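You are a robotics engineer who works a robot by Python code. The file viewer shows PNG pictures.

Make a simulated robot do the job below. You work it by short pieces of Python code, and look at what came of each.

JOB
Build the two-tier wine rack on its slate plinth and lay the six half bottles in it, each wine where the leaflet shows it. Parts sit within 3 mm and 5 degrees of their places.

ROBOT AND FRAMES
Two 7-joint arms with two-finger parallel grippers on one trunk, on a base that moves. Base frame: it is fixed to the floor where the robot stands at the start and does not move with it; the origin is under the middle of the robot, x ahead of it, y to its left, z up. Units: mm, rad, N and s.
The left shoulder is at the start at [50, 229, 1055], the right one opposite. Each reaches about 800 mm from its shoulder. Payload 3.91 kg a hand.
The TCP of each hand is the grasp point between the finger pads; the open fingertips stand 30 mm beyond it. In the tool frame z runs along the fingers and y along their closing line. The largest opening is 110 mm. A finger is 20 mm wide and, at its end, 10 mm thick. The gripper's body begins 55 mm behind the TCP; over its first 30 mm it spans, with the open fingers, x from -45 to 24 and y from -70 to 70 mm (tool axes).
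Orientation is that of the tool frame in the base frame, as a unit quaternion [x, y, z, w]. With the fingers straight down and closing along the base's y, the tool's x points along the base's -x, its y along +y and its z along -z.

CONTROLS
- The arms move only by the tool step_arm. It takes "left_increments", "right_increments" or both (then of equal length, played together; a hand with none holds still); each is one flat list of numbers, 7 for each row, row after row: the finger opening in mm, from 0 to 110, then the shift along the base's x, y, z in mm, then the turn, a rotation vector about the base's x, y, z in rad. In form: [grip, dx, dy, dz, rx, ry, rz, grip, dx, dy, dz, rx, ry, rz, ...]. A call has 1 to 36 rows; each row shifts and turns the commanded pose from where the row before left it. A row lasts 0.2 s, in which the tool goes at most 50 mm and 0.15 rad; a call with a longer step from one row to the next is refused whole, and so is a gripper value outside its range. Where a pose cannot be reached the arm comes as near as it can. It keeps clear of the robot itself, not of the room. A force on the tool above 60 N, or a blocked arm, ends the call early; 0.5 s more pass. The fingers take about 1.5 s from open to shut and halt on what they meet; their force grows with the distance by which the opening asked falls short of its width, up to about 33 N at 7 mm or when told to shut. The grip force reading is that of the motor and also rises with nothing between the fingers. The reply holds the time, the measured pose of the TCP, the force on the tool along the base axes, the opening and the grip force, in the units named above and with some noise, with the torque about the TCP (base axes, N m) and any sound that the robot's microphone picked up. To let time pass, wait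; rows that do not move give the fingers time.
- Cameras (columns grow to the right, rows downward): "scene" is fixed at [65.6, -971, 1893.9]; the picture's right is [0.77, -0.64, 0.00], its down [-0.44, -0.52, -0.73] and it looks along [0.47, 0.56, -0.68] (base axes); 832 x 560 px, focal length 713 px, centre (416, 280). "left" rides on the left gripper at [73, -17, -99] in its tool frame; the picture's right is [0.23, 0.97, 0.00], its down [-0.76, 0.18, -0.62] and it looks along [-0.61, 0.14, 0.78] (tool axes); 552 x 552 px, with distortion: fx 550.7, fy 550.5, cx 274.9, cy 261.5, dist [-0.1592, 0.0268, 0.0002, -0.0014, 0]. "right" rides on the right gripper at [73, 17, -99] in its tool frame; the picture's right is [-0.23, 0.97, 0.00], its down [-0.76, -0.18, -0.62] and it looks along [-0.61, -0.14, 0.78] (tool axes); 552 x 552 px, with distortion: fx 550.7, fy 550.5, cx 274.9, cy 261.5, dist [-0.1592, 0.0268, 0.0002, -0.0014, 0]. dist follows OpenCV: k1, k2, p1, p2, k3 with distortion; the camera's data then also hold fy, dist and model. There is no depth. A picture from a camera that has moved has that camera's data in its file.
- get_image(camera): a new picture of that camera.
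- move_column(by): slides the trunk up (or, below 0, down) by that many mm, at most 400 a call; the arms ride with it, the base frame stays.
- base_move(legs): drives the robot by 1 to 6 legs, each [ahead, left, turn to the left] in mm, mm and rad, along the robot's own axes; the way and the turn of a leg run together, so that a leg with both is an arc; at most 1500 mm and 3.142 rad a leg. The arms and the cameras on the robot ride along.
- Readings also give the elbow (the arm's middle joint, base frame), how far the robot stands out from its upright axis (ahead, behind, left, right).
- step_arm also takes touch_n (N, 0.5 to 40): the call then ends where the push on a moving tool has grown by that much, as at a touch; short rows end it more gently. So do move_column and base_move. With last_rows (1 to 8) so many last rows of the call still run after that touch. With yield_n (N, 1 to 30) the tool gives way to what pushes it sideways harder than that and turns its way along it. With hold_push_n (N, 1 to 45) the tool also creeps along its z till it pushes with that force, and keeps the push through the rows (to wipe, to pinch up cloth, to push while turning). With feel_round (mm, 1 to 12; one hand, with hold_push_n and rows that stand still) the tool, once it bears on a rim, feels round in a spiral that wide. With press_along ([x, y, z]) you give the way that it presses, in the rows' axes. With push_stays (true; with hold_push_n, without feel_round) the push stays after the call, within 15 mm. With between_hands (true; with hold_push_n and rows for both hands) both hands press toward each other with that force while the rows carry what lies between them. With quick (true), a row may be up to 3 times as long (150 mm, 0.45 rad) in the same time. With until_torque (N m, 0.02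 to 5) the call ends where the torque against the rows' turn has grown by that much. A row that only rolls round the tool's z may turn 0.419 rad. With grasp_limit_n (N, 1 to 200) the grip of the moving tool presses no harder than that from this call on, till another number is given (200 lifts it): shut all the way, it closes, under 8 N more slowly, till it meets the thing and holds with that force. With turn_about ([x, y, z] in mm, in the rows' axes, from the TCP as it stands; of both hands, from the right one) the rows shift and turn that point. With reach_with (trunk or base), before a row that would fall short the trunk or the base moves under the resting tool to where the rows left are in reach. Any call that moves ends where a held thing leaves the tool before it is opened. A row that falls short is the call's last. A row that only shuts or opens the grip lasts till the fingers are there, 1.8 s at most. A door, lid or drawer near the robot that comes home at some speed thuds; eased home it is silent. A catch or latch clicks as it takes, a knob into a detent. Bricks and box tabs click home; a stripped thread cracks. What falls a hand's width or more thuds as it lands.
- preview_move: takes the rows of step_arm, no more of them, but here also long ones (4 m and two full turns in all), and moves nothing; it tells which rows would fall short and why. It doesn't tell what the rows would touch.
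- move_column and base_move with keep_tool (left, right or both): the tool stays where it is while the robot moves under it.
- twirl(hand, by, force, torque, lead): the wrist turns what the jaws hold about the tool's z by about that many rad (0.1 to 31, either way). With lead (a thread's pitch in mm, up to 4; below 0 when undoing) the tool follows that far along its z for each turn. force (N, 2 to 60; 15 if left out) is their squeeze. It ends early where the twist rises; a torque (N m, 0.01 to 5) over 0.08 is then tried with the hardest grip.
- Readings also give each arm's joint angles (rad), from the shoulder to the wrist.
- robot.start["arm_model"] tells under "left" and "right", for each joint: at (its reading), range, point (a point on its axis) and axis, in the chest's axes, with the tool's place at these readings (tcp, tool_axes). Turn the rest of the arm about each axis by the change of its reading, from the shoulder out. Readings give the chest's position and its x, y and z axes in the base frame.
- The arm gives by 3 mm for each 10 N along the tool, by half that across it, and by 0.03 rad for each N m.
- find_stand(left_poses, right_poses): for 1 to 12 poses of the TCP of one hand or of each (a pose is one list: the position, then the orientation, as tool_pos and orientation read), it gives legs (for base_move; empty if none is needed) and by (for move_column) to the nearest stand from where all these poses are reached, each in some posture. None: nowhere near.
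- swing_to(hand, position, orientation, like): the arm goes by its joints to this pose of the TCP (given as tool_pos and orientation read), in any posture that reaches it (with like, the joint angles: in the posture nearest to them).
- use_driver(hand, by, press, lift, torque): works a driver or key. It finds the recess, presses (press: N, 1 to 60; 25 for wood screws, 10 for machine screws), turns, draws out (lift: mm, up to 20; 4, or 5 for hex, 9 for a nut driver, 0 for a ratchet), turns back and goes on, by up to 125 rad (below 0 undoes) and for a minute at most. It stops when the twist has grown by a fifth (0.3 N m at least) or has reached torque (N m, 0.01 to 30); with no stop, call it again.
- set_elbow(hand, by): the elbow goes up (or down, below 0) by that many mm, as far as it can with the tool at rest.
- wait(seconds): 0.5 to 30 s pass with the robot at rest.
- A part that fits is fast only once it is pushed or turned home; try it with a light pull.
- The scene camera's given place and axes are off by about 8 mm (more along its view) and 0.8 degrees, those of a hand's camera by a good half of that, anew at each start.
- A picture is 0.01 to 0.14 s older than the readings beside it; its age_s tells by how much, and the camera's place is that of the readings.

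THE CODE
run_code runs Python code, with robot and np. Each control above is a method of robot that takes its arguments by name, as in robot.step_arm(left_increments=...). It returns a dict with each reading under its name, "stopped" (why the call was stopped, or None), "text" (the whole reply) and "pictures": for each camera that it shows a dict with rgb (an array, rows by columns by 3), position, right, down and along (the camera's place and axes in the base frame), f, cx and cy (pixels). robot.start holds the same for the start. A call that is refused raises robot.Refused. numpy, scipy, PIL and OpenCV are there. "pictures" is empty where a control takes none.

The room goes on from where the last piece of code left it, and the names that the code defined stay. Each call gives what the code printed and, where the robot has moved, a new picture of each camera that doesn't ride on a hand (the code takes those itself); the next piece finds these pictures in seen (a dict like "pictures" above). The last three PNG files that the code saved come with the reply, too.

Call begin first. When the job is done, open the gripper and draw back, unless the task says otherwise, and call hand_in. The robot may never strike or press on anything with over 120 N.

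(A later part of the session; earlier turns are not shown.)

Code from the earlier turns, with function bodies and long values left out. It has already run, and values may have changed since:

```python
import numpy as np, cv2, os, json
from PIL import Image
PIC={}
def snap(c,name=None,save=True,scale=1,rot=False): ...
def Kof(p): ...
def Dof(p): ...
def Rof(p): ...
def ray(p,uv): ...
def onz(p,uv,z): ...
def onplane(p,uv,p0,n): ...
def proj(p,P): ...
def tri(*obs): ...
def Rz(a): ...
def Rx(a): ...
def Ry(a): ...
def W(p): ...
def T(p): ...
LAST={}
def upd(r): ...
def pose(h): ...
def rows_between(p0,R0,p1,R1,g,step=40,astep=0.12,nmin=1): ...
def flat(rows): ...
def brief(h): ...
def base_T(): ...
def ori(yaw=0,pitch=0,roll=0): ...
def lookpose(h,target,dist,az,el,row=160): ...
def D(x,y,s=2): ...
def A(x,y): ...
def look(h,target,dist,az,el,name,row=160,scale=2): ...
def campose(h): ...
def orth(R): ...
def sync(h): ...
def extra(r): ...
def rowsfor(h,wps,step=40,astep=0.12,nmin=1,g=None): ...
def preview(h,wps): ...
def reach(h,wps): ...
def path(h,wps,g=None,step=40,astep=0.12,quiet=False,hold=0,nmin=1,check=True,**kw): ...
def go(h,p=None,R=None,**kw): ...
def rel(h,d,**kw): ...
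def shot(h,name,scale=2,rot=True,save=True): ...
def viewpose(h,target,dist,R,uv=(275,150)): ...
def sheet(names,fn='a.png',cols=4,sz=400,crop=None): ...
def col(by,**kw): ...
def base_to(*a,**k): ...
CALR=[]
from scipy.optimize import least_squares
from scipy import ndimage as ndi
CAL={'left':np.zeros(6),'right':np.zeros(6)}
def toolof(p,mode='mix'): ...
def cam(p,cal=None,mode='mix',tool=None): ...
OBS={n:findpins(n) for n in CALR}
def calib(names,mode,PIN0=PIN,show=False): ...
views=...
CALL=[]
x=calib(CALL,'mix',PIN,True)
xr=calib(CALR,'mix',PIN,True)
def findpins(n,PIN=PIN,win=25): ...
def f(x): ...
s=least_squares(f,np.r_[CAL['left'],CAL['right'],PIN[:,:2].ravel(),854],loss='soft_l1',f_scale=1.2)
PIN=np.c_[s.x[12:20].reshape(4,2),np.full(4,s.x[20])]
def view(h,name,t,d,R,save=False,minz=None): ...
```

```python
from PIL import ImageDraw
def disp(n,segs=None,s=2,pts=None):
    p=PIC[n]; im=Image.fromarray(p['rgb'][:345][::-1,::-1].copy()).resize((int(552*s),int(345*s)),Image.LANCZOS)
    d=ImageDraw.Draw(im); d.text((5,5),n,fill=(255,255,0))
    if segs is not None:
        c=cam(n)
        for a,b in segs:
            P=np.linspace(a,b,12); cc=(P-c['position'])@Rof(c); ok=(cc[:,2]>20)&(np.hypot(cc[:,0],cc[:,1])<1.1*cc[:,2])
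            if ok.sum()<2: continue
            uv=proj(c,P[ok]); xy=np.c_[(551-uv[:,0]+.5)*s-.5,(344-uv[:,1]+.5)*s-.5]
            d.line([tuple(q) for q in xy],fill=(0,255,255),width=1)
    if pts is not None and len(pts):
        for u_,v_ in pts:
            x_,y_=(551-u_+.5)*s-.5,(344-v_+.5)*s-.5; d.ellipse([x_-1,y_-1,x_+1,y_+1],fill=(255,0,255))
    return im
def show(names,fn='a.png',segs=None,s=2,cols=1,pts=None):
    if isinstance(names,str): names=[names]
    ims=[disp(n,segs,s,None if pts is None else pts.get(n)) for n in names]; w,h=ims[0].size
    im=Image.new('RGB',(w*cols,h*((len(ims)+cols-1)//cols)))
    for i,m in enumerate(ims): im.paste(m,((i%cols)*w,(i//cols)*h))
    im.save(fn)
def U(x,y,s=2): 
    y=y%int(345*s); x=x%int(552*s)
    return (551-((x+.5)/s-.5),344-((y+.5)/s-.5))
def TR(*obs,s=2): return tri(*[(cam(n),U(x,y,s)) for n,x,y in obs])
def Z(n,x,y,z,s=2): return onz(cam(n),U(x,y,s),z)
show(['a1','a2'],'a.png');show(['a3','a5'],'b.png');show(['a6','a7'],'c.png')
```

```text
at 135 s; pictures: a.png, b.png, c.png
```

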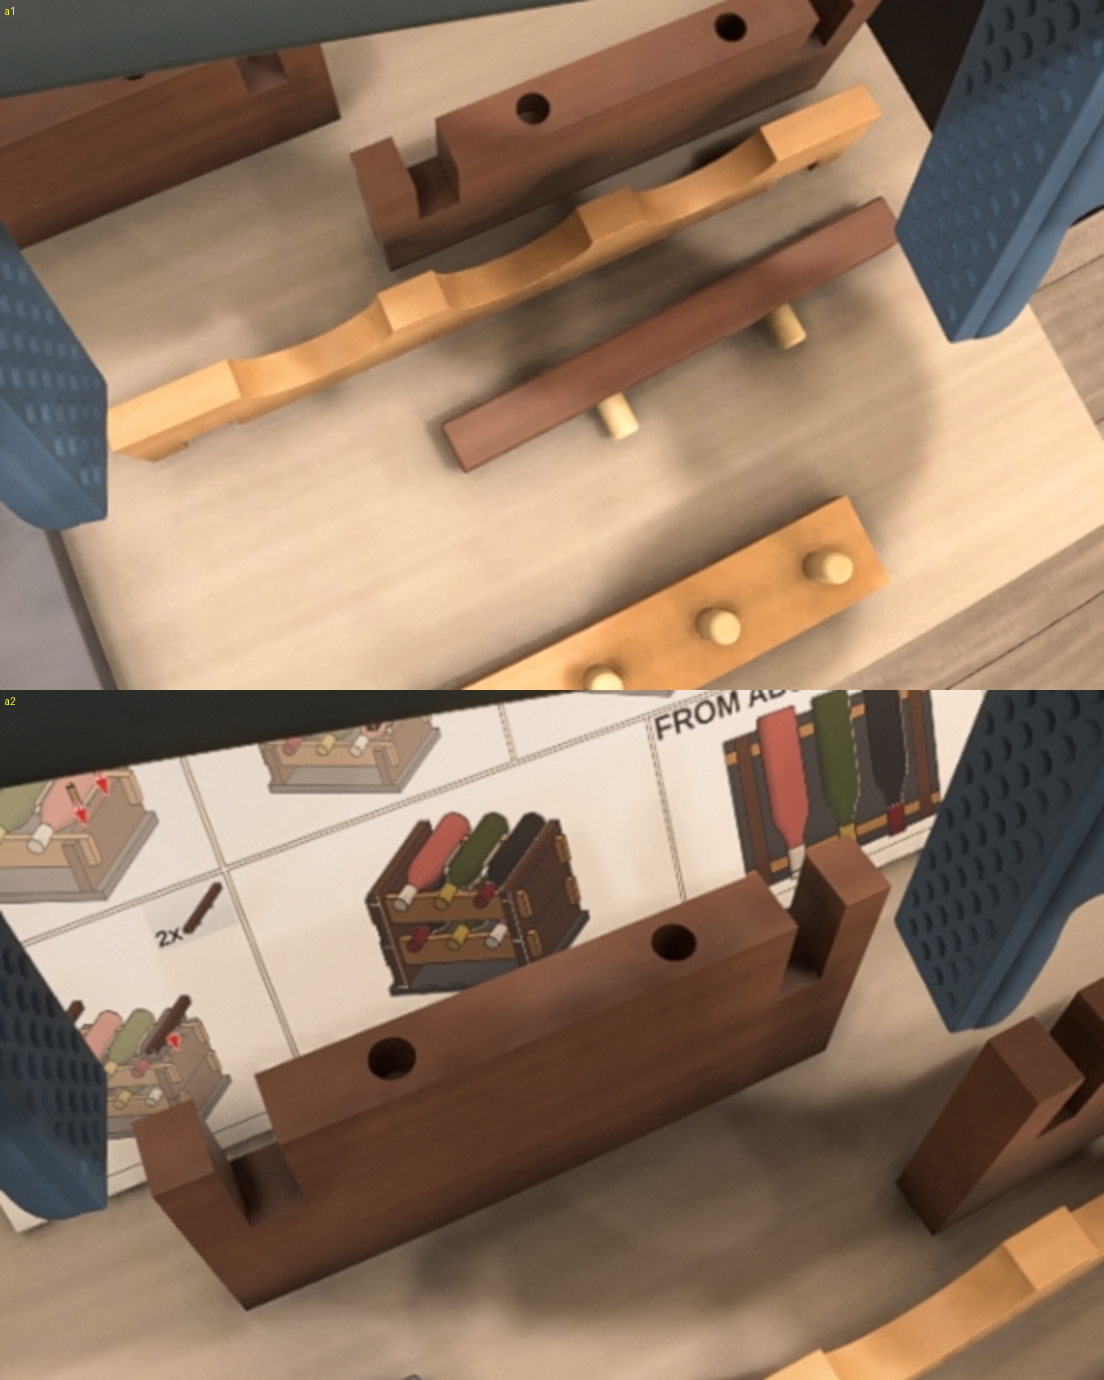

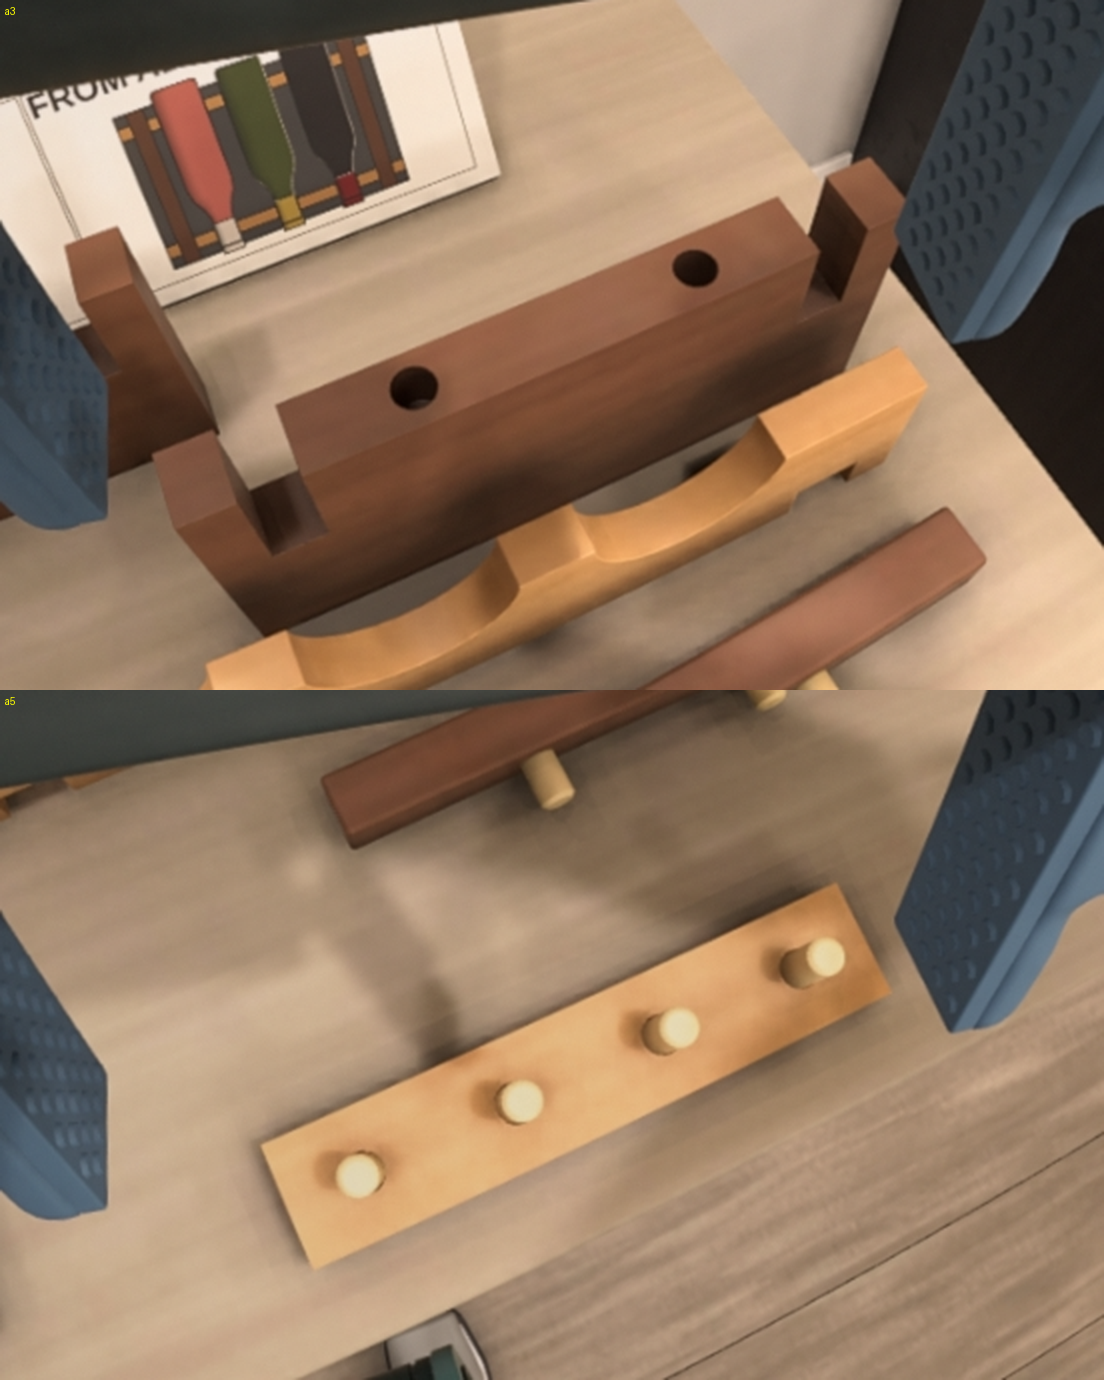

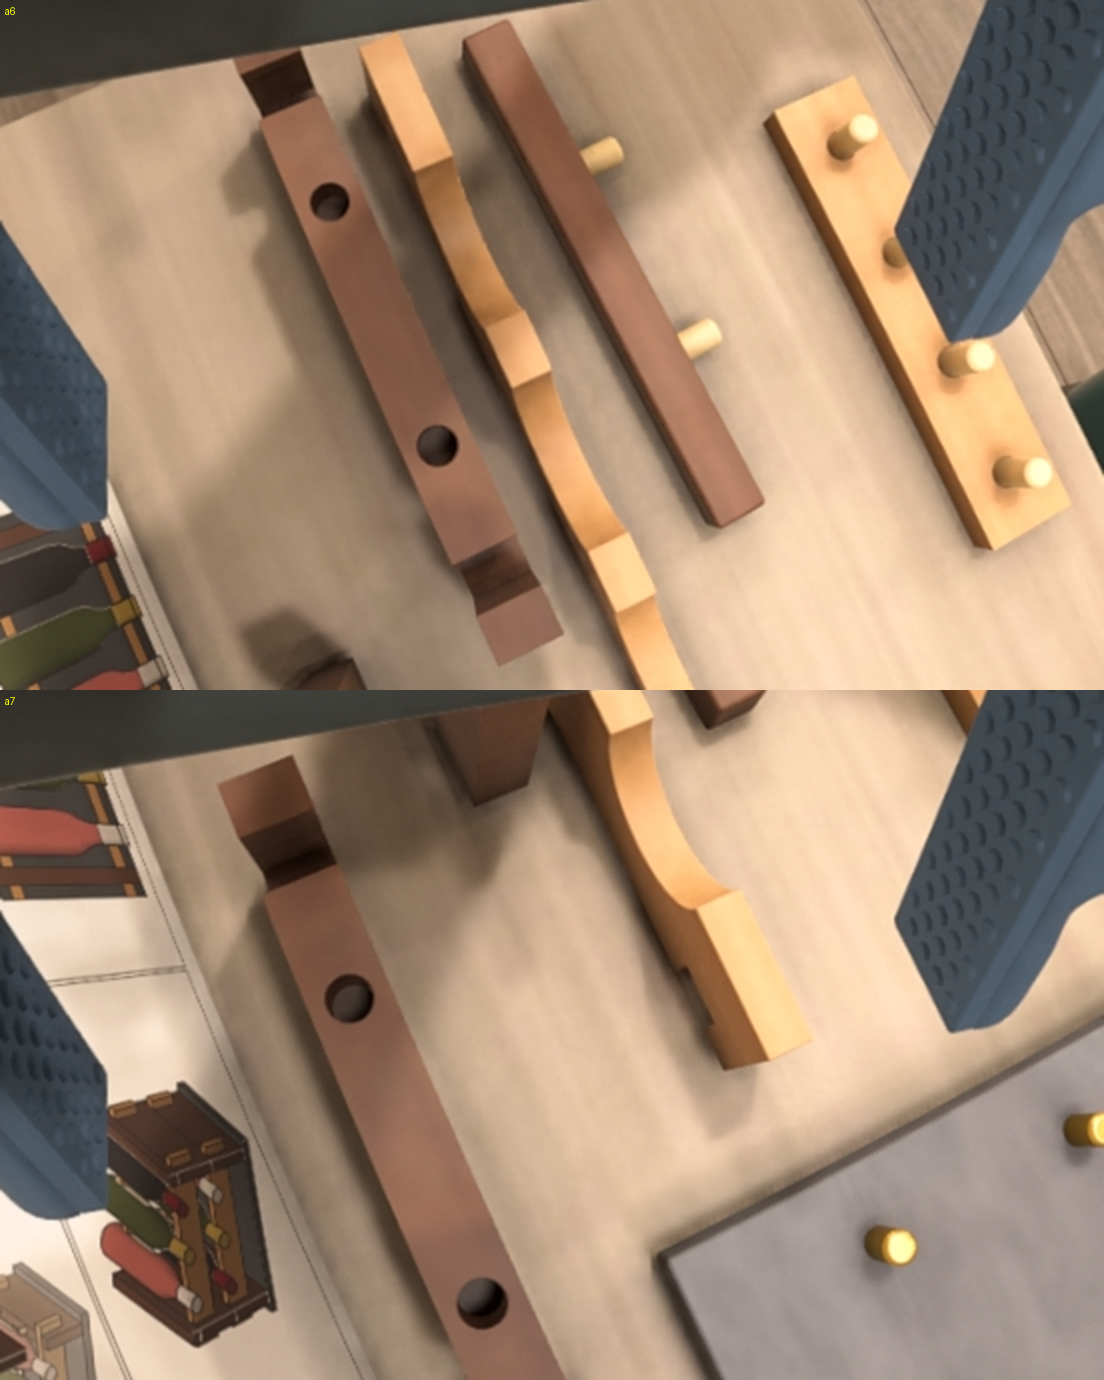

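```python
print('side2 holes',TR(('a1',533,108),('a3',414,388),('a6',437,445)),TR(('a1',730,27),('a3',695,268),('a6',329,202)))
print('side1 holes',TR(('a2',391,1058),('a7',482,1302)),TR(('a2',673,942),('a7',349,998)))
zt=TR(('a1',533,108),('a3',414,388),('a6',437,445))[0][2]
for q in [(153,455),(215,432),(176,527),(240,503),(276,406),(304,476),(779,197),(818,253),(825,177),(870,158),(866,232)]: print('a3',q,Z('a3',*q,zt))
for q in [(133,1123),(194,1099),(157,1197),(256,1074),(279,1142),(755,870),(797,926),(803,852),(850,836),(889,885),(845,906)]: print('a2',q,Z('a2',*q,zt))
c2=cam('a2'); X=Z('a2',157,1197,zt); Y=Z('a2',889,885,zt); nn=np.cross(Y-X,[0,0,1]);
for q in [(247,1308),(826,1049),(250,1224),(305,1201),(779,995),(824,975)]: print('front',q,onplane(c2,U(*q),X,nn))
print('rail',TR(('a1',761,128),('a3',758,417),('a6',416,171)),TR(('a1',777,161),('a3',787,461),('a6',453,157)),TR(('a1',864,85),('a3',898,347),('a6',360,45)),TR(('a1',880,114),('a3',927,386),('a6',398,33)))
print(TR(('a1',227,361),('a7',697,909)),TR(('a1',242,397),('a7',738,890)))
print('cap',TR(('a1',442,427),('a5',322,780),('a6',721,526)),TR(('a1',466,471),('a5',353,845),('a6',763,503)),TR(('a1',882,198),('a3',947,508),('a6',463,42)),TR(('a3',985,558),('a6',507,20)))
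print('dowel',TR(('a5',358,1175),('a6',1038,472)),TR(('a5',521,1100),('a6',980,355)),TR(('a5',826,956),('a6',863,128),('a1',836,567)))
print('holder',TR(('a5',261,1146),('a6',993,549)),TR(('a5',836,883),('a6',774,112),('a1',847,496)))
```

```text
side2 holes (array([ 761.88, -261.39,  919.95]), [0.1, 0.1, 0.1]) (array([ 762.17, -345.36,  919.92]), [0.3, 0.1, 0.1])
side1 holes (array([837.43, -48.17, 920.14]), [0.1, 0.1]) (array([ 837.2 , -132.23,  920.17]), [0.1, 0.1])
a3 (153, 455) [ 772.27 -193.48  919.95]
a3 (215, 432) [ 771.82 -210.11  919.95]
a3 (176, 527) [ 751.16 -193.97  919.95]
a3 (240, 503) [ 750.64 -210.48  919.95]
a3 (276, 406) [ 772.25 -226.88  919.95]
a3 (304, 476) [ 750.8  -227.37  919.95]
a3 (779, 197) [ 772.86 -380.1   919.95]
a3 (818, 253) [ 751.21 -379.24  919.95]
a3 (825, 177) [ 773.05 -396.64  919.95]
a3 (870, 158) [ 773.03 -413.31  919.95]
a3 (866, 232) [ 751.05 -395.92  919.95]
a2 (133, 1123) [848.07  19.3  919.95]
a2 (194, 1099) [848.07   2.73 919.95]
a2 (157, 1197) [825.94  18.56 919.95]
a2 (256, 1074) [848.2  -14.31 919.95]
a2 (279, 1142) [827.37 -13.94 919.95]
a2 (755, 870) [ 848.93 -166.67  919.95]
a2 (797, 926) [ 826.53 -166.66  919.95]
a2 (803, 852) [ 848.37 -183.4   919.95]
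a2 (850, 836) [ 847.24 -199.99  919.95]
a2 (889, 885) [ 826.69 -199.53  919.95]
a2 (845, 906) [ 826.22 -183.21  919.95]
front (247, 1308) [825.94  18.55 824.27]
front (826, 1049) [ 826.69 -200.99  819.19]
front (250, 1224) [825.99   2.96 883.65]
front (305, 1201) [826.05 -13.2  883.56]
front (779, 995) [ 826.58 -168.07  881.4 ]
front (824, 975) [ 826.64 -185.33  880.84]
rail (array([ 729.77, -352.89,  879.55]), [0.4, 0.2, 0.2]) (array([ 714.95, -353.41,  876.72]), [0.2, 0.5, 0.7]) (array([ 729.71, -405.14,  878.62]), [0.7, 0.8, 0.5]) (array([ 714.83, -404.28,  879.19]), [0.3, 0.2, 0.1])
(array([ 729.98, -120.61,  876.5 ]), [0.7, 0.7]) (array([ 715.03, -120.79,  876.07]), [0.7, 0.7])
cap (array([ 677.74, -186.72,  840.64]), [0.4, 0.5, 0.1]) (array([ 657.1 , -187.38,  833.47]), [1.1, 1.5, 1.7]) (array([ 687.28, -404.9 ,  840.29]), [0.7, 0.6, 0.9]) (array([ 667.78, -404.74,  843.41]), [0.0, 0.0])
dowel (array([ 560.69, -151.37,  863.7 ]), [0.4, 0.4]) (array([ 560.55, -201.41,  863.38]), [0.1, 0.1]) (array([ 560.62, -301.27,  863.74]), [1.0, 0.2, 0.8])
holder (array([ 580.27, -125.99,  836.36]), [0.3, 0.3]) (array([ 580.18, -326.14,  838.1 ]), [0.9, 0.9, 0.1])
at 135 s; pictures: none, as the robot has not moved
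```

```python
go('right',(640,-250,1220),ori(-90,0),quiet=True)
base_to(310,330,0)
view('left','b1',(680,520,900),480,ori(0,-15),minz=1150)
view('left','b2',(850,540,900),480,ori(0,-15),minz=1150)
view('left','b3',(920,330,900),480,ori(0,-5),minz=1150)
view('left','b4',(750,600,880),450,ori(90,-25),minz=1150)
view('left','b5',(930,600,880),500,ori(0,0),minz=1150)
view('left','b6',(750,600,880),470,ori(-45,-10),minz=1150)
show(['b1','b2'],'a.png');show([n for n in ['b3','b4'] if n in PIC],'b.png');show([n for n in ['b5','b6'] if n in PIC],'c.png')
```

```text
base [309.4  333.88  -0.  ] None [402.0, 295.0, 596.0, 582.0]
b1 [ 629.53  487.78 1253.33] elbow [ 535.58  751.67 1426.2 ]
b2 [ 799.53  507.78 1253.33] elbow [ 605.99  686.7  1401.  ]
b3 [ 808.94  297.78 1239.2 ] elbow [ 635.7   529.27 1401.  ]
b4 [ 779.15  612.45 1206.89] elbow [ 499.73  820.44 1367.2 ]
b5 [ 780.92  565.73 1226.03] elbow [ 554.49  763.12 1391.8 ]
b6 [ 672.61  633.27 1218.05] elbow [ 497.86  831.54 1335.9 ]
at 156 s; pictures: scene, a.png, b.png, c.png
```

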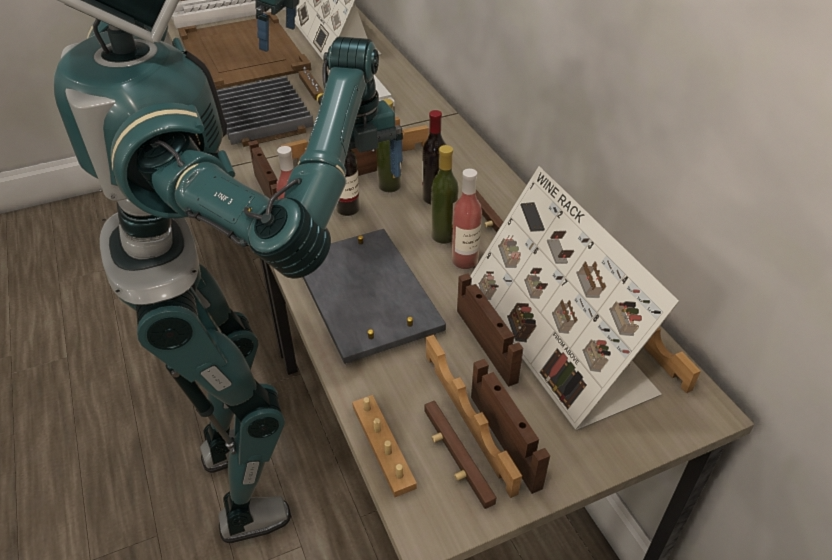

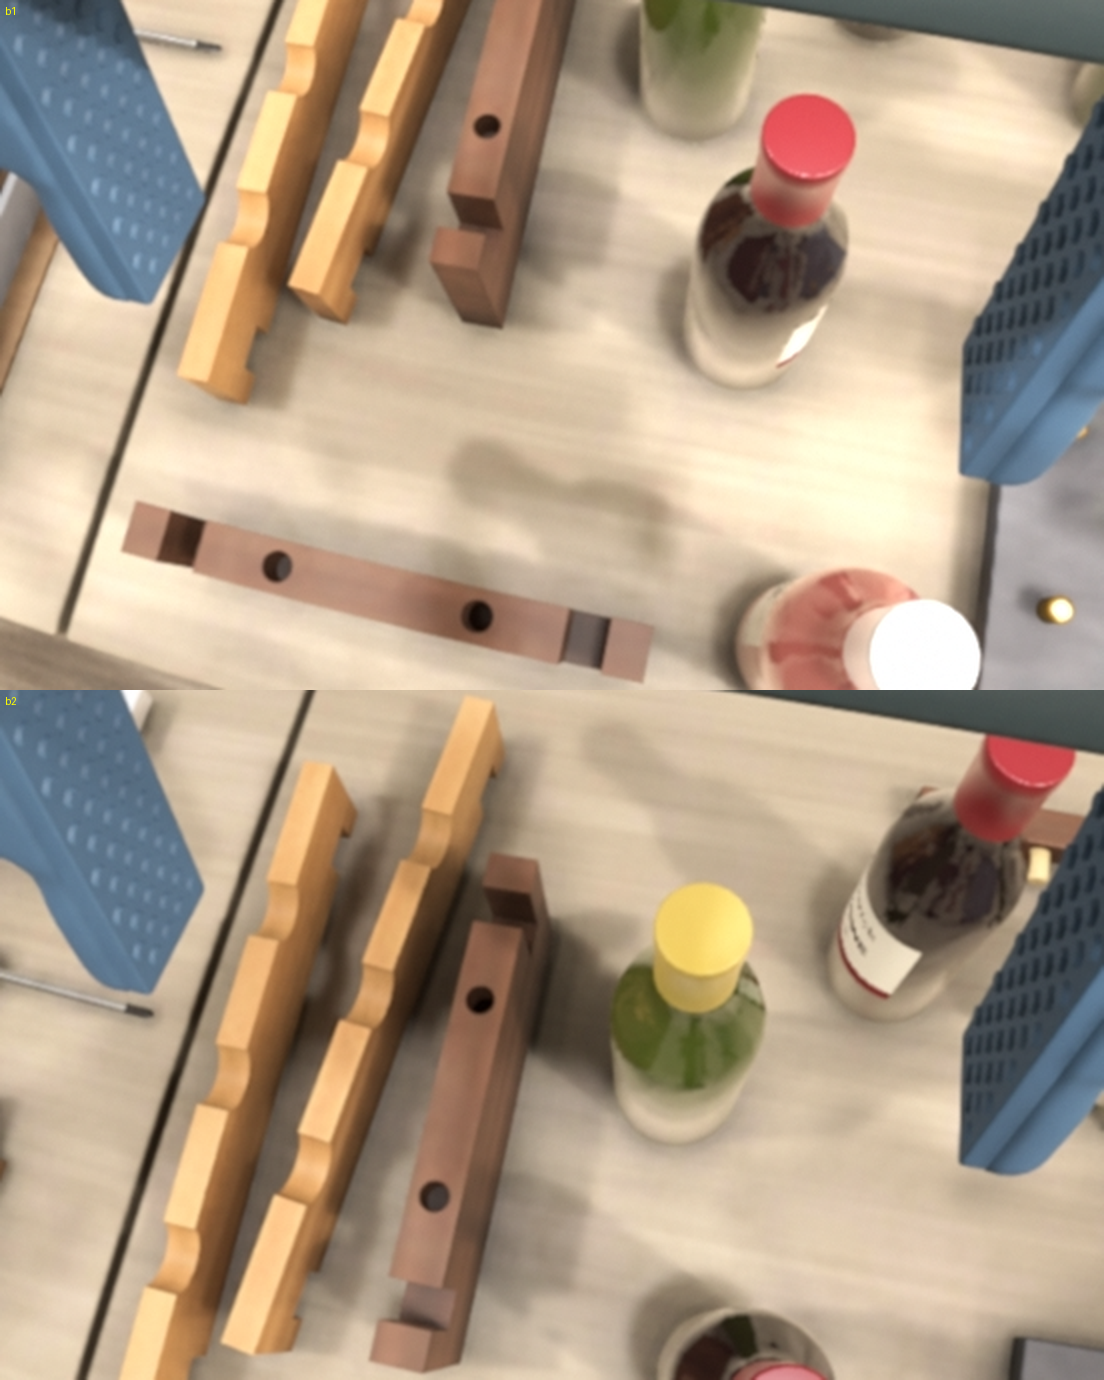

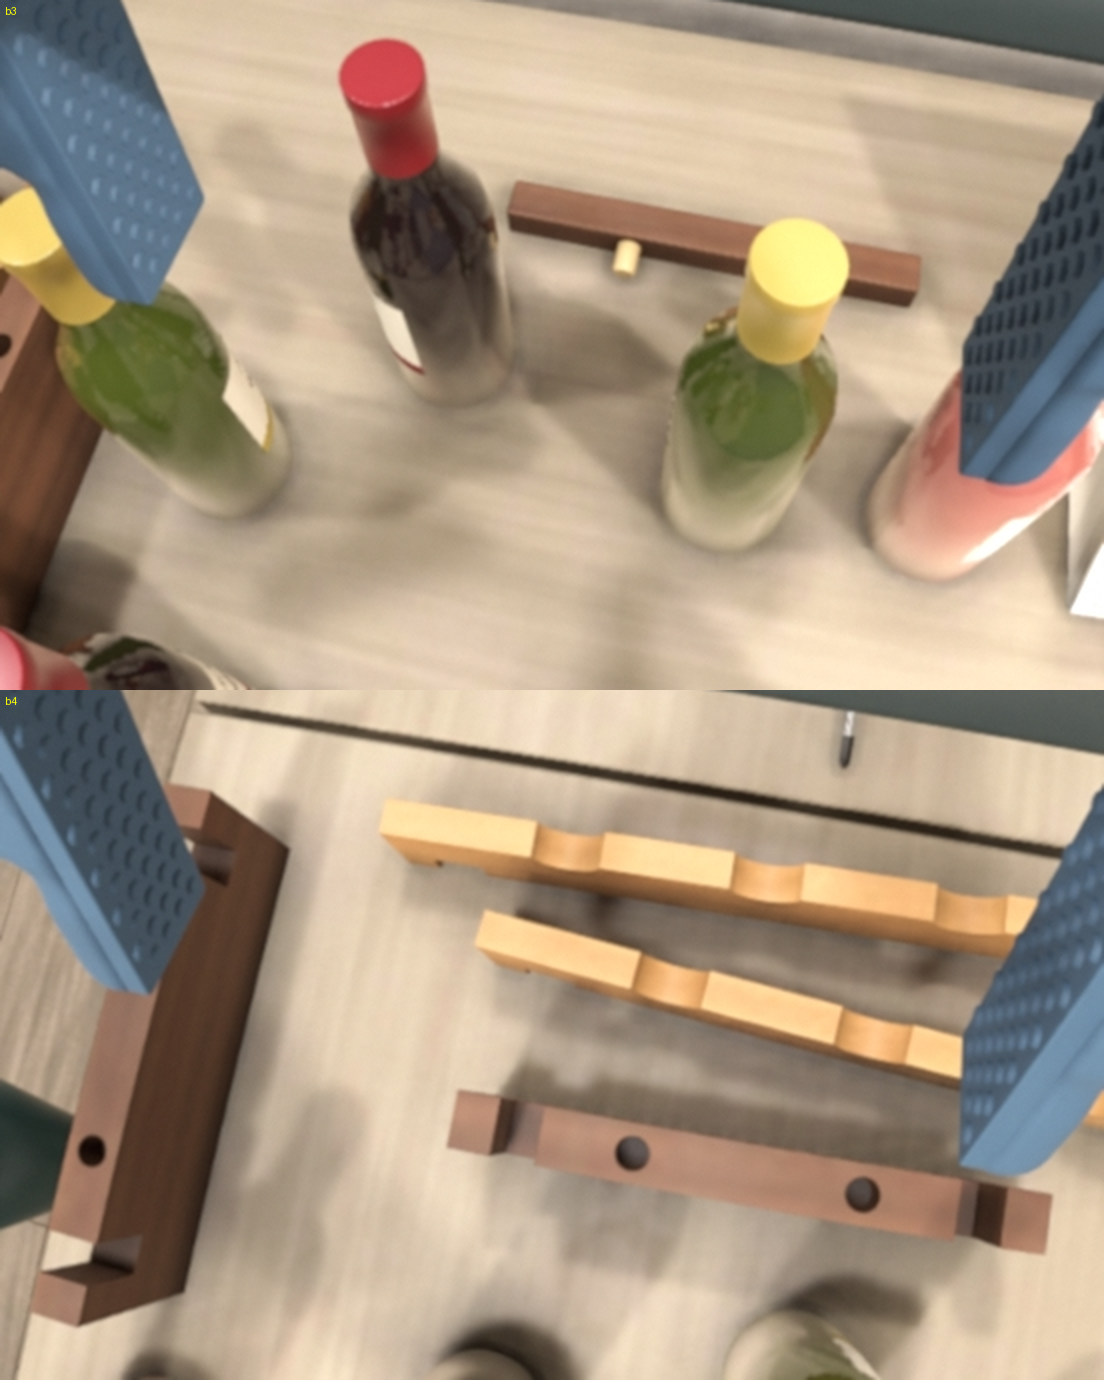

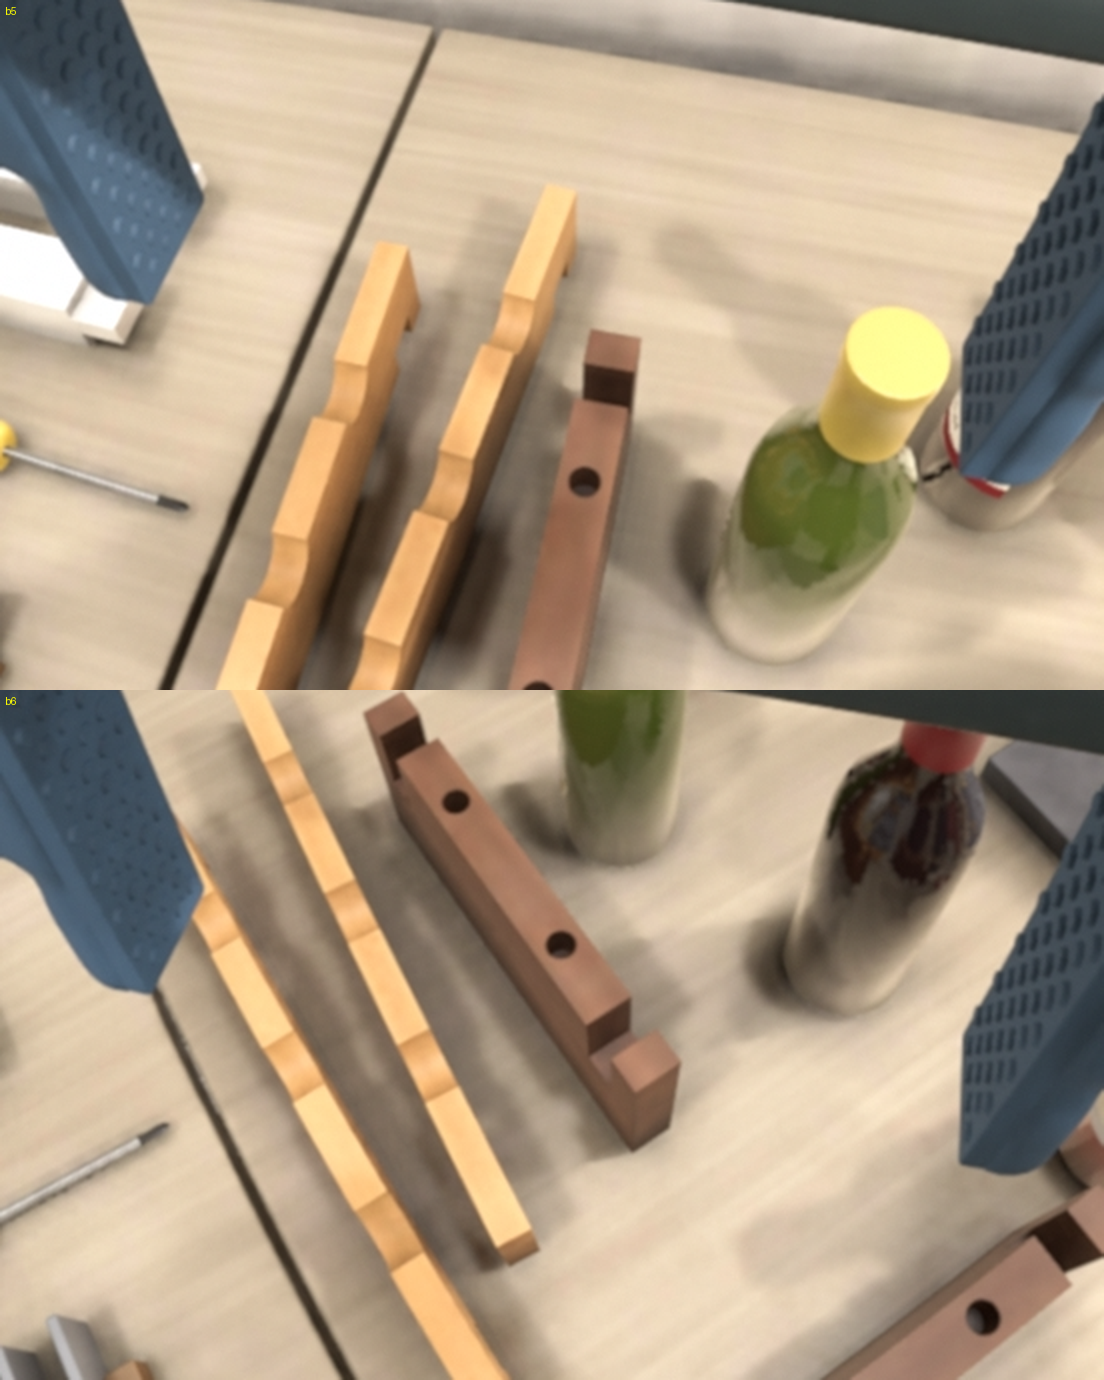

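```python
print('side4 holes',TR(('b1',487,125),('b2',434,1196),('b4',632,1152),('b6',561,944)),TR(('b2',480,999),('b4',862,1193),('b5',584,481),('b6',455,801)))
print('side3 holes',TR(('b1',478,616),('b4',92,1151),('b6',982,1317)),Z('b1',277,566,920))
print('railA near corners',TR(('b1',288,285),('b2',222,1340),('b4',486,911),('b6',497,1246)),TR(('b1',324,293),('b2',258,1352),('b4',476,946),('b6',529,1229)))
print('railA far',TR(('b2',466,698),('b5',548,186)),TR(('b2',492,701),('b5',576,191)))
print('railB near',TR(('b1',179,375),('b4',387,801)),TR(('b1',214,381),('b4',381,833)))
print('railB far',TR(('b2',302,762),('b5',379,243)),TR(('b2',332,766),('b5',408,246)))
print('white1 cap',TR(('b2',703,929),('b5',897,354)))
zc=TR(('b2',703,929),('b5',897,354))[0][2]
print('red1',Z('b1',808,137,zc),'rose1',Z('b1',925,656,zc),'red2',Z('b3',383,73,zc),'white2',Z('b3',798,263,zc))
print('cap dia',np.linalg.norm(Z('b1',761,137,zc)-Z('b1',855,137,zc)))
print('side4 bottom',TR(('b1',503,327),('b2',461,1361),('b6',669,1129)))
print('side2 bottom',TR(('a1',392,270),('a3',266,634),('a7',527,785)),'side1 bottom',TR(('a1',341,118),('a2',826,1049),('a3',217,428)))
for q in [(515,182),(510,209),(921,257),(916,289),(626,268)]: print('cap2',Z('b3',*q,843))
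for q in [(436,32),(1070,130)]: print('table back',Z('b5',*q,822))
print('seam',Z('b5',175,670,822),Z('b1',62,632,822))
```

```text
side4 holes (array([784.32, 576.78, 921.2 ]), [0.5, 0.9, 0.9, 0.6]) (array([868.15, 578.5 , 920.67]), [0.7, 0.9, 1.0, 1.1])
side3 holes (array([577.26, 529.63, 919.  ]), [0.2, 0.8, 0.7]) [576.85 614.43 920.  ]
railA near corners (array([703.31, 661.46, 877.46]), [0.5, 1.0, 1.8, 0.5]) (array([702.73, 645.65, 873.69]), [1.6, 0.7, 1.2, 1.6])
railA far (array([1033.56,  633.41,  881.57]), [0.9, 0.9]) (array([1033.74,  619.05,  881.82]), [1.2, 1.2])
railB near (array([649.11, 700.37, 877.44]), [1.0, 1.0]) (array([649.99, 684.84, 874.95]), [0.5, 0.5])
railB far (array([978.63, 705.83, 886.14]), [1.8, 1.8]) (array([981.05, 691.34, 883.57]), [0.9, 0.9])
white1 cap (array([ 867.39,  490.52, 1060.78]), [0.7, 0.7])
red1 [ 737.35  443.7  1060.78] rose1 [ 593.42  391.89 1060.78] red2 [ 949.11  395.62 1060.78] white2 [ 906.47  253.24 1060.78]
cap dia 29.131270911531555
side4 bottom (array([717.44, 565.41, 817.8 ]), [1.1, 0.4, 0.7])
side2 bottom (array([ 751.25, -193.71,  820.64]), [0.7, 1.0, 1.5]) side1 bottom (array([ 826.8 , -200.46,  821.7 ]), [0.5, 1.1, 1.4])
cap2 [1046.11  389.5   843.  ]
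cap2 [1029.02  387.91  843.  ]
cap2 [1044.79  171.    843.  ]
cap2 [1025.51  172.46  843.  ]
cap2 [1007.14  320.46  843.  ]
table back [1182.23  744.9   822.  ]
table back [1189.    340.18  822.  ]
seam [772.05 744.62 822.  ] [514.56 746.8  822.  ]
at 156 s; pictures: none, as the robot has not moved
```

```python
def arc(cx,cz,r,ztop,n=10):
    a=np.arccos(np.clip((cz-ztop)/r,-1,1)); t=np.linspace(a,-a,n); return [(cx+r*np.sin(k),cz-r*np.cos(k)) for k in t]
def m_side(d):
    L,t,H,sc,sw,sd,hr=d
    a,b=sc-sw/2,sc+sw/2
    prof=[(-L/2,0),(L/2,0),(L/2,H),(b,H),(b,H-sd),(a,H-sd),(a,H),(-a,H),(-a,H-sd),(-b,H-sd),(-b,H),(-L/2,H)]
    return dict(prof=prof,t=t,circ=[(42,0,H,hr),(-42,0,H,hr)])
def m_rail(d):
    L,t,H,nw,nd,pit,r,cz=d
    a,b=140-nw/2,140+nw/2
    prof=[(-L/2,0),(-b,0),(-b,nd),(-a,nd),(-a,0),(a,0),(a,nd),(b,nd),(b,0),(L/2,0),(L/2,H)]
    for k in (1,0,-1): prof+=arc(k*pit,cz,r,H)
    return dict(prof=prof+[(-L/2,H)],t=t,circ=[])
def m_box(d):
    L,t,H=d; return dict(prof=[(-L/2,0),(L/2,0),(L/2,H),(-L/2,H)],t=t,circ=[])
def msegs(m):
    P=np.array(m['prof'],float);t=m['t']/2;S_=[];n=len(P)
    for i in range(n):
        a,b,c=P[i-1],P[i],P[(i+1)%n]
        for y in (-t,t): S_.append(((b[0],y,b[1]),(c[0],y,c[1])))
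        e1,e2=b-a,c-b
        if e1@e2/np.linalg.norm(e1)/np.linalg.norm(e2)<0.88: S_.append(((b[0],-t,b[1]),(b[0],t,b[1])))
    for x_,y_,z_,r in m['circ']:
        an=np.linspace(0,2*np.pi,17)
        for a,b in zip(an[:-1],an[1:]): S_.append(((x_+r*1.013*np.cos(a),y_+r*1.013*np.sin(a),z_),(x_+r*1.013*np.cos(b),y_+r*1.013*np.sin(b),z_)))
    return np.array(S_)
def RP(x):
    x=list(x)+[0]*(6-len(x))
    return np.array(x[:3],float),Rz(np.radians(x[3]))@Ry(np.radians(x[4]))@Rx(np.radians(x[5]))
def wsegs(m,x):
    p,R=x if isinstance(x,tuple) else RP(x); return msegs(m)@R.T+p
def inside(m,x,P):
    p,R=x if isinstance(x,tuple) else RP(x); Q=(P-p)@R
    if 'mask' not in m:
        M=np.zeros((600,1600),np.uint8); cv2.fillPoly(M,[np.round((np.array(m['prof'])+[200,20])*4).astype(np.int32)],1); m['mask']=cv2.erode(M,np.ones((3,3)))
    i=np.round((Q[...,0]+200)*4).astype(int);j=np.round((Q[...,2]+20)*4).astype(int)
    ok=(i>=0)&(i<1600)&(j>=0)&(j<600)&(np.abs(Q[...,1])<m['t']/2-0.15)
    return ok&(m['mask'][np.clip(j,0,599),np.clip(i,0,1599)]>0)
def freemask(n):
    p=PIC[n]; rgb=cv2.GaussianBlur(p['rgb'],(0,0),1.5).astype(int)
    blue=(rgb[...,2]>rgb[...,0]+10); yy,xx=np.mgrid[:552,:552]
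    lim=(381-xx*(381-295)/551.) if p['hand']=='right' else (316+xx*(392-316)/551.)
    return ~(cv2.dilate(blue.astype(np.uint8),np.ones((9,9)))>0)&(yy<lim-6)&(xx>3)&(xx<548)&(yy>3)
def edgeobs(n,c,m,x,occ,rad,ds=3.0):
    S_=wsegs(m,x); ln=np.linalg.norm(S_[:,1]-S_[:,0],axis=1); idx=[];fr=[]
    for i,l in enumerate(ln):
        k=max(1,int(l/ds)); idx+=[i]*k; fr+=list((np.arange(k)+.5)/k)
    idx=np.array(idx);fr=np.array(fr); P=S_[idx,0]+(S_[idx,1]-S_[idx,0])*fr[:,None]; Dn=(S_[idx,1]-S_[idx,0])/ln[idx,None]
    cc=(P-c['position'])@Rof(c); ok=(cc[:,2]>20)&(np.hypot(cc[:,0],cc[:,1])<0.8*cc[:,2])
    V=c['position']-P; V/=np.linalg.norm(V,axis=1)[:,None]; Q=P[:,None]+V[:,None]*np.arange(1,170,1.5)[None,:,None]
    for mm,xx in [(m,x)]+list(occ): ok&=~inside(mm,xx,Q).any(1)
    if ok.sum()==0: return None
    idx,fr,P,Dn=idx[ok],fr[ok],P[ok],Dn[ok]
    uv=proj(c,P); tg=proj(c,P+Dn*.5)-uv; tg/=np.linalg.norm(tg,axis=1)[:,None]; nr=np.c_[-tg[:,1],tg[:,0]]
    fm=freemask(n); ok=(uv.min(1)>0)&(uv.max(1)<551); ui=np.clip(uv,0,551).astype(int); ok&=fm[ui[:,1],ui[:,0]]
    if ok.sum()==0: return None
    idx,fr,uv,nr,tg=idx[ok],fr[ok],uv[ok],nr[ok],tg[ok]
    img=cv2.GaussianBlur(PIC[n]['rgb'].astype(np.float32),(0,0),0.7); s=np.arange(-rad-1,rad+1.01,0.25); pr=0
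    for k in (-1.5,0,1.5):
        G=(uv[:,None]+nr[:,None]*s[None,:,None]+tg[:,None]*k).astype(np.float32); pr=pr+cv2.remap(img,G[...,0],G[...,1],cv2.INTER_CUBIC,borderMode=cv2.BORDER_REPLICATE)/3
    g=np.linalg.norm(pr[:,8:]-pr[:,:-8],axis=2); s=s[4:-4]; j=np.argmax(g*(1-0.3*(s/rad)**2),1); gm=g[np.arange(len(j)),j]
    ok=(gm>9)&(j>0)&(j<len(s)-1)
    return dict(idx=idx[ok],fr=fr[ok],nr=nr[ok],uv=(uv+nr*s[j][:,None])[ok],w=np.clip(gm[ok]/40,0.3,1))
def fit(fn,d,x,names,free=(0,1,2,3),dfree=(),occ=(),rads=(6,3,2),camfree=0.0,cams=None,quiet=False,fig=None,prior=None):
    d=np.array(d,float);x=np.array(list(x)+[0]*(6-len(x)),float); free=list(free);dfree=list(dfree)
    C={n:(cams[n] if cams else cam(n)) for n in names}; off=np.zeros((len(names),3)); x00=x.copy()
    for rad in rads:
        O={}
        for k,n in enumerate(names):
            c=dict(C[n]); c['position']=c['position']+off[k]; o=edgeobs(n,c,fn(d),x,occ,rad)
            if o is not None and len(o['idx']): O[n]=o
        ns=len(msegs(fn(d)))
        def un(z):
            xx=x.copy();dd=d.copy();xx[free]=z[:len(free)];dd[dfree]=z[len(free):len(free)+len(dfree)]
            return xx,dd,(z[len(free)+len(dfree):].reshape(-1,3) if camfree else off)
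        def f(z):
            xx,dd,of=un(z); S_=wsegs(fn(dd),xx); r=[]
            for k,n in enumerate(names):
                if n not in O: continue
                o=O[n]; P=S_[o['idx'],0]+(S_[o['idx'],1]-S_[o['idx'],0])*o['fr'][:,None]
                r.append(((proj(C[n],P-of[k])-o['uv'])*o['nr']).sum(1)*o['w'])
            return np.concatenate(r)
        def g(z):
            xx,dd,of=un(z); r=f(z); r=np.sign(r)*np.sqrt(np.log1p((r/0.6)**2))*0.6
            return np.r_[r,(of.ravel()/camfree if camfree else []),(dd-d)*0.02,(xx-x00)/(np.array(prior) if prior is not None else 100)]
        z0=np.r_[x[free],d[dfree],off.ravel() if camfree else []]
        s=least_squares(g,z0,diff_step=None,x_scale=1.0); r=f(s.x); x,d,off=un(s.x)
    if not quiet: print('pose',x,'dims',d if dfree else '','n',len(r),'med px',round(float(np.median(np.abs(r))),2), 'off',off.round(1).tolist() if camfree else '')
    if fig: show(names[:4],fig,segs=wsegs(fn(d),x),cols=2 if len(names)>2 else 1,s=1.5 if len(names)>2 else 2,pts={n:O[n]['uv'] for n in O})
    return x,d
ZT=821.5
DS=[220,22,98.5,85,16.8,37,6.4]; DB=[332,15,55,23.5,14,82,30,66]; DN=[332,15,55,23.5,14,82,15,62]
xs1,DS1=fit(m_side,DS,[837.3,-90.2,ZT,89.8],['a1','a2','a3','a7','lf8','lf7'],dfree=range(7),camfree=0.7,fig='a.png')
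xs2,DS2=fit(m_side,DS,[762,-303.4,ZT,90.2],['a1','a3','a6','a2','a8'],dfree=range(7),camfree=0.7,occ=[(m_rail(DB),[722.4,-237,ZT,90])])
xr1,DB1=fit(m_rail,DB,[722.4,-237,ZT,90],['a1','a3','a7','cr1','a6','a2','a8','cr3','cl4','cl6'],free=(0,1,3),dfree=range(8),camfree=0.7,rads=(8,6,4,3,2),fig='b.png',occ=[(m_side(DS),xs2)])
```

```text
pose [837.39 -90.41 820.32  89.82   0.     0.  ] dims [219.88  21.91  99.87  85.11  16.88  40.54   6.35] n 934 med px 0.02 off [[-0.4, 0.3, -0.2], [-0.1, -0.2, 0.3], [-0.2, 0.5, -0.0], [0.1, -0.2, -0.4], [0.2, -0.4, 0.1], [0.4, 0.0, 0.1]]
pose [ 762.   -303.27  819.77   90.14    0.      0.  ] dims [220.17  21.85 100.2   85.14  16.9   40.08   6.26] n 1236 med px 0.02 off [[0.1, 0.1, -0.0], [-0.3, 0.1, 0.1], [-0.1, -0.1, -0.4], [0.2, -0.1, 0.3], [0.0, 0.0, 0.0]]
pose [ 722.67 -236.86  821.5    89.93    0.      0.  ] dims [335.53  15.85  56.92  23.04  17.64  84.94  31.01  58.2 ] n 1696 med px 0.19 off [[-0.2, 0.5, 0.2], [-0.4, 0.6, 0.2], [0.1, -0.7, -0.2], [-0.1, 0.2, -0.3], [-0.3, 0.4, -0.1], [-0.0, -0.2, 0.3], [-0.6, -0.0, -0.0], [-0.0, 0.2, 0.1], [1.1, -0.5, 0.5], [0.6, -0.4, 0.4]]
at 156 s; pictures: a.png, b.png
```

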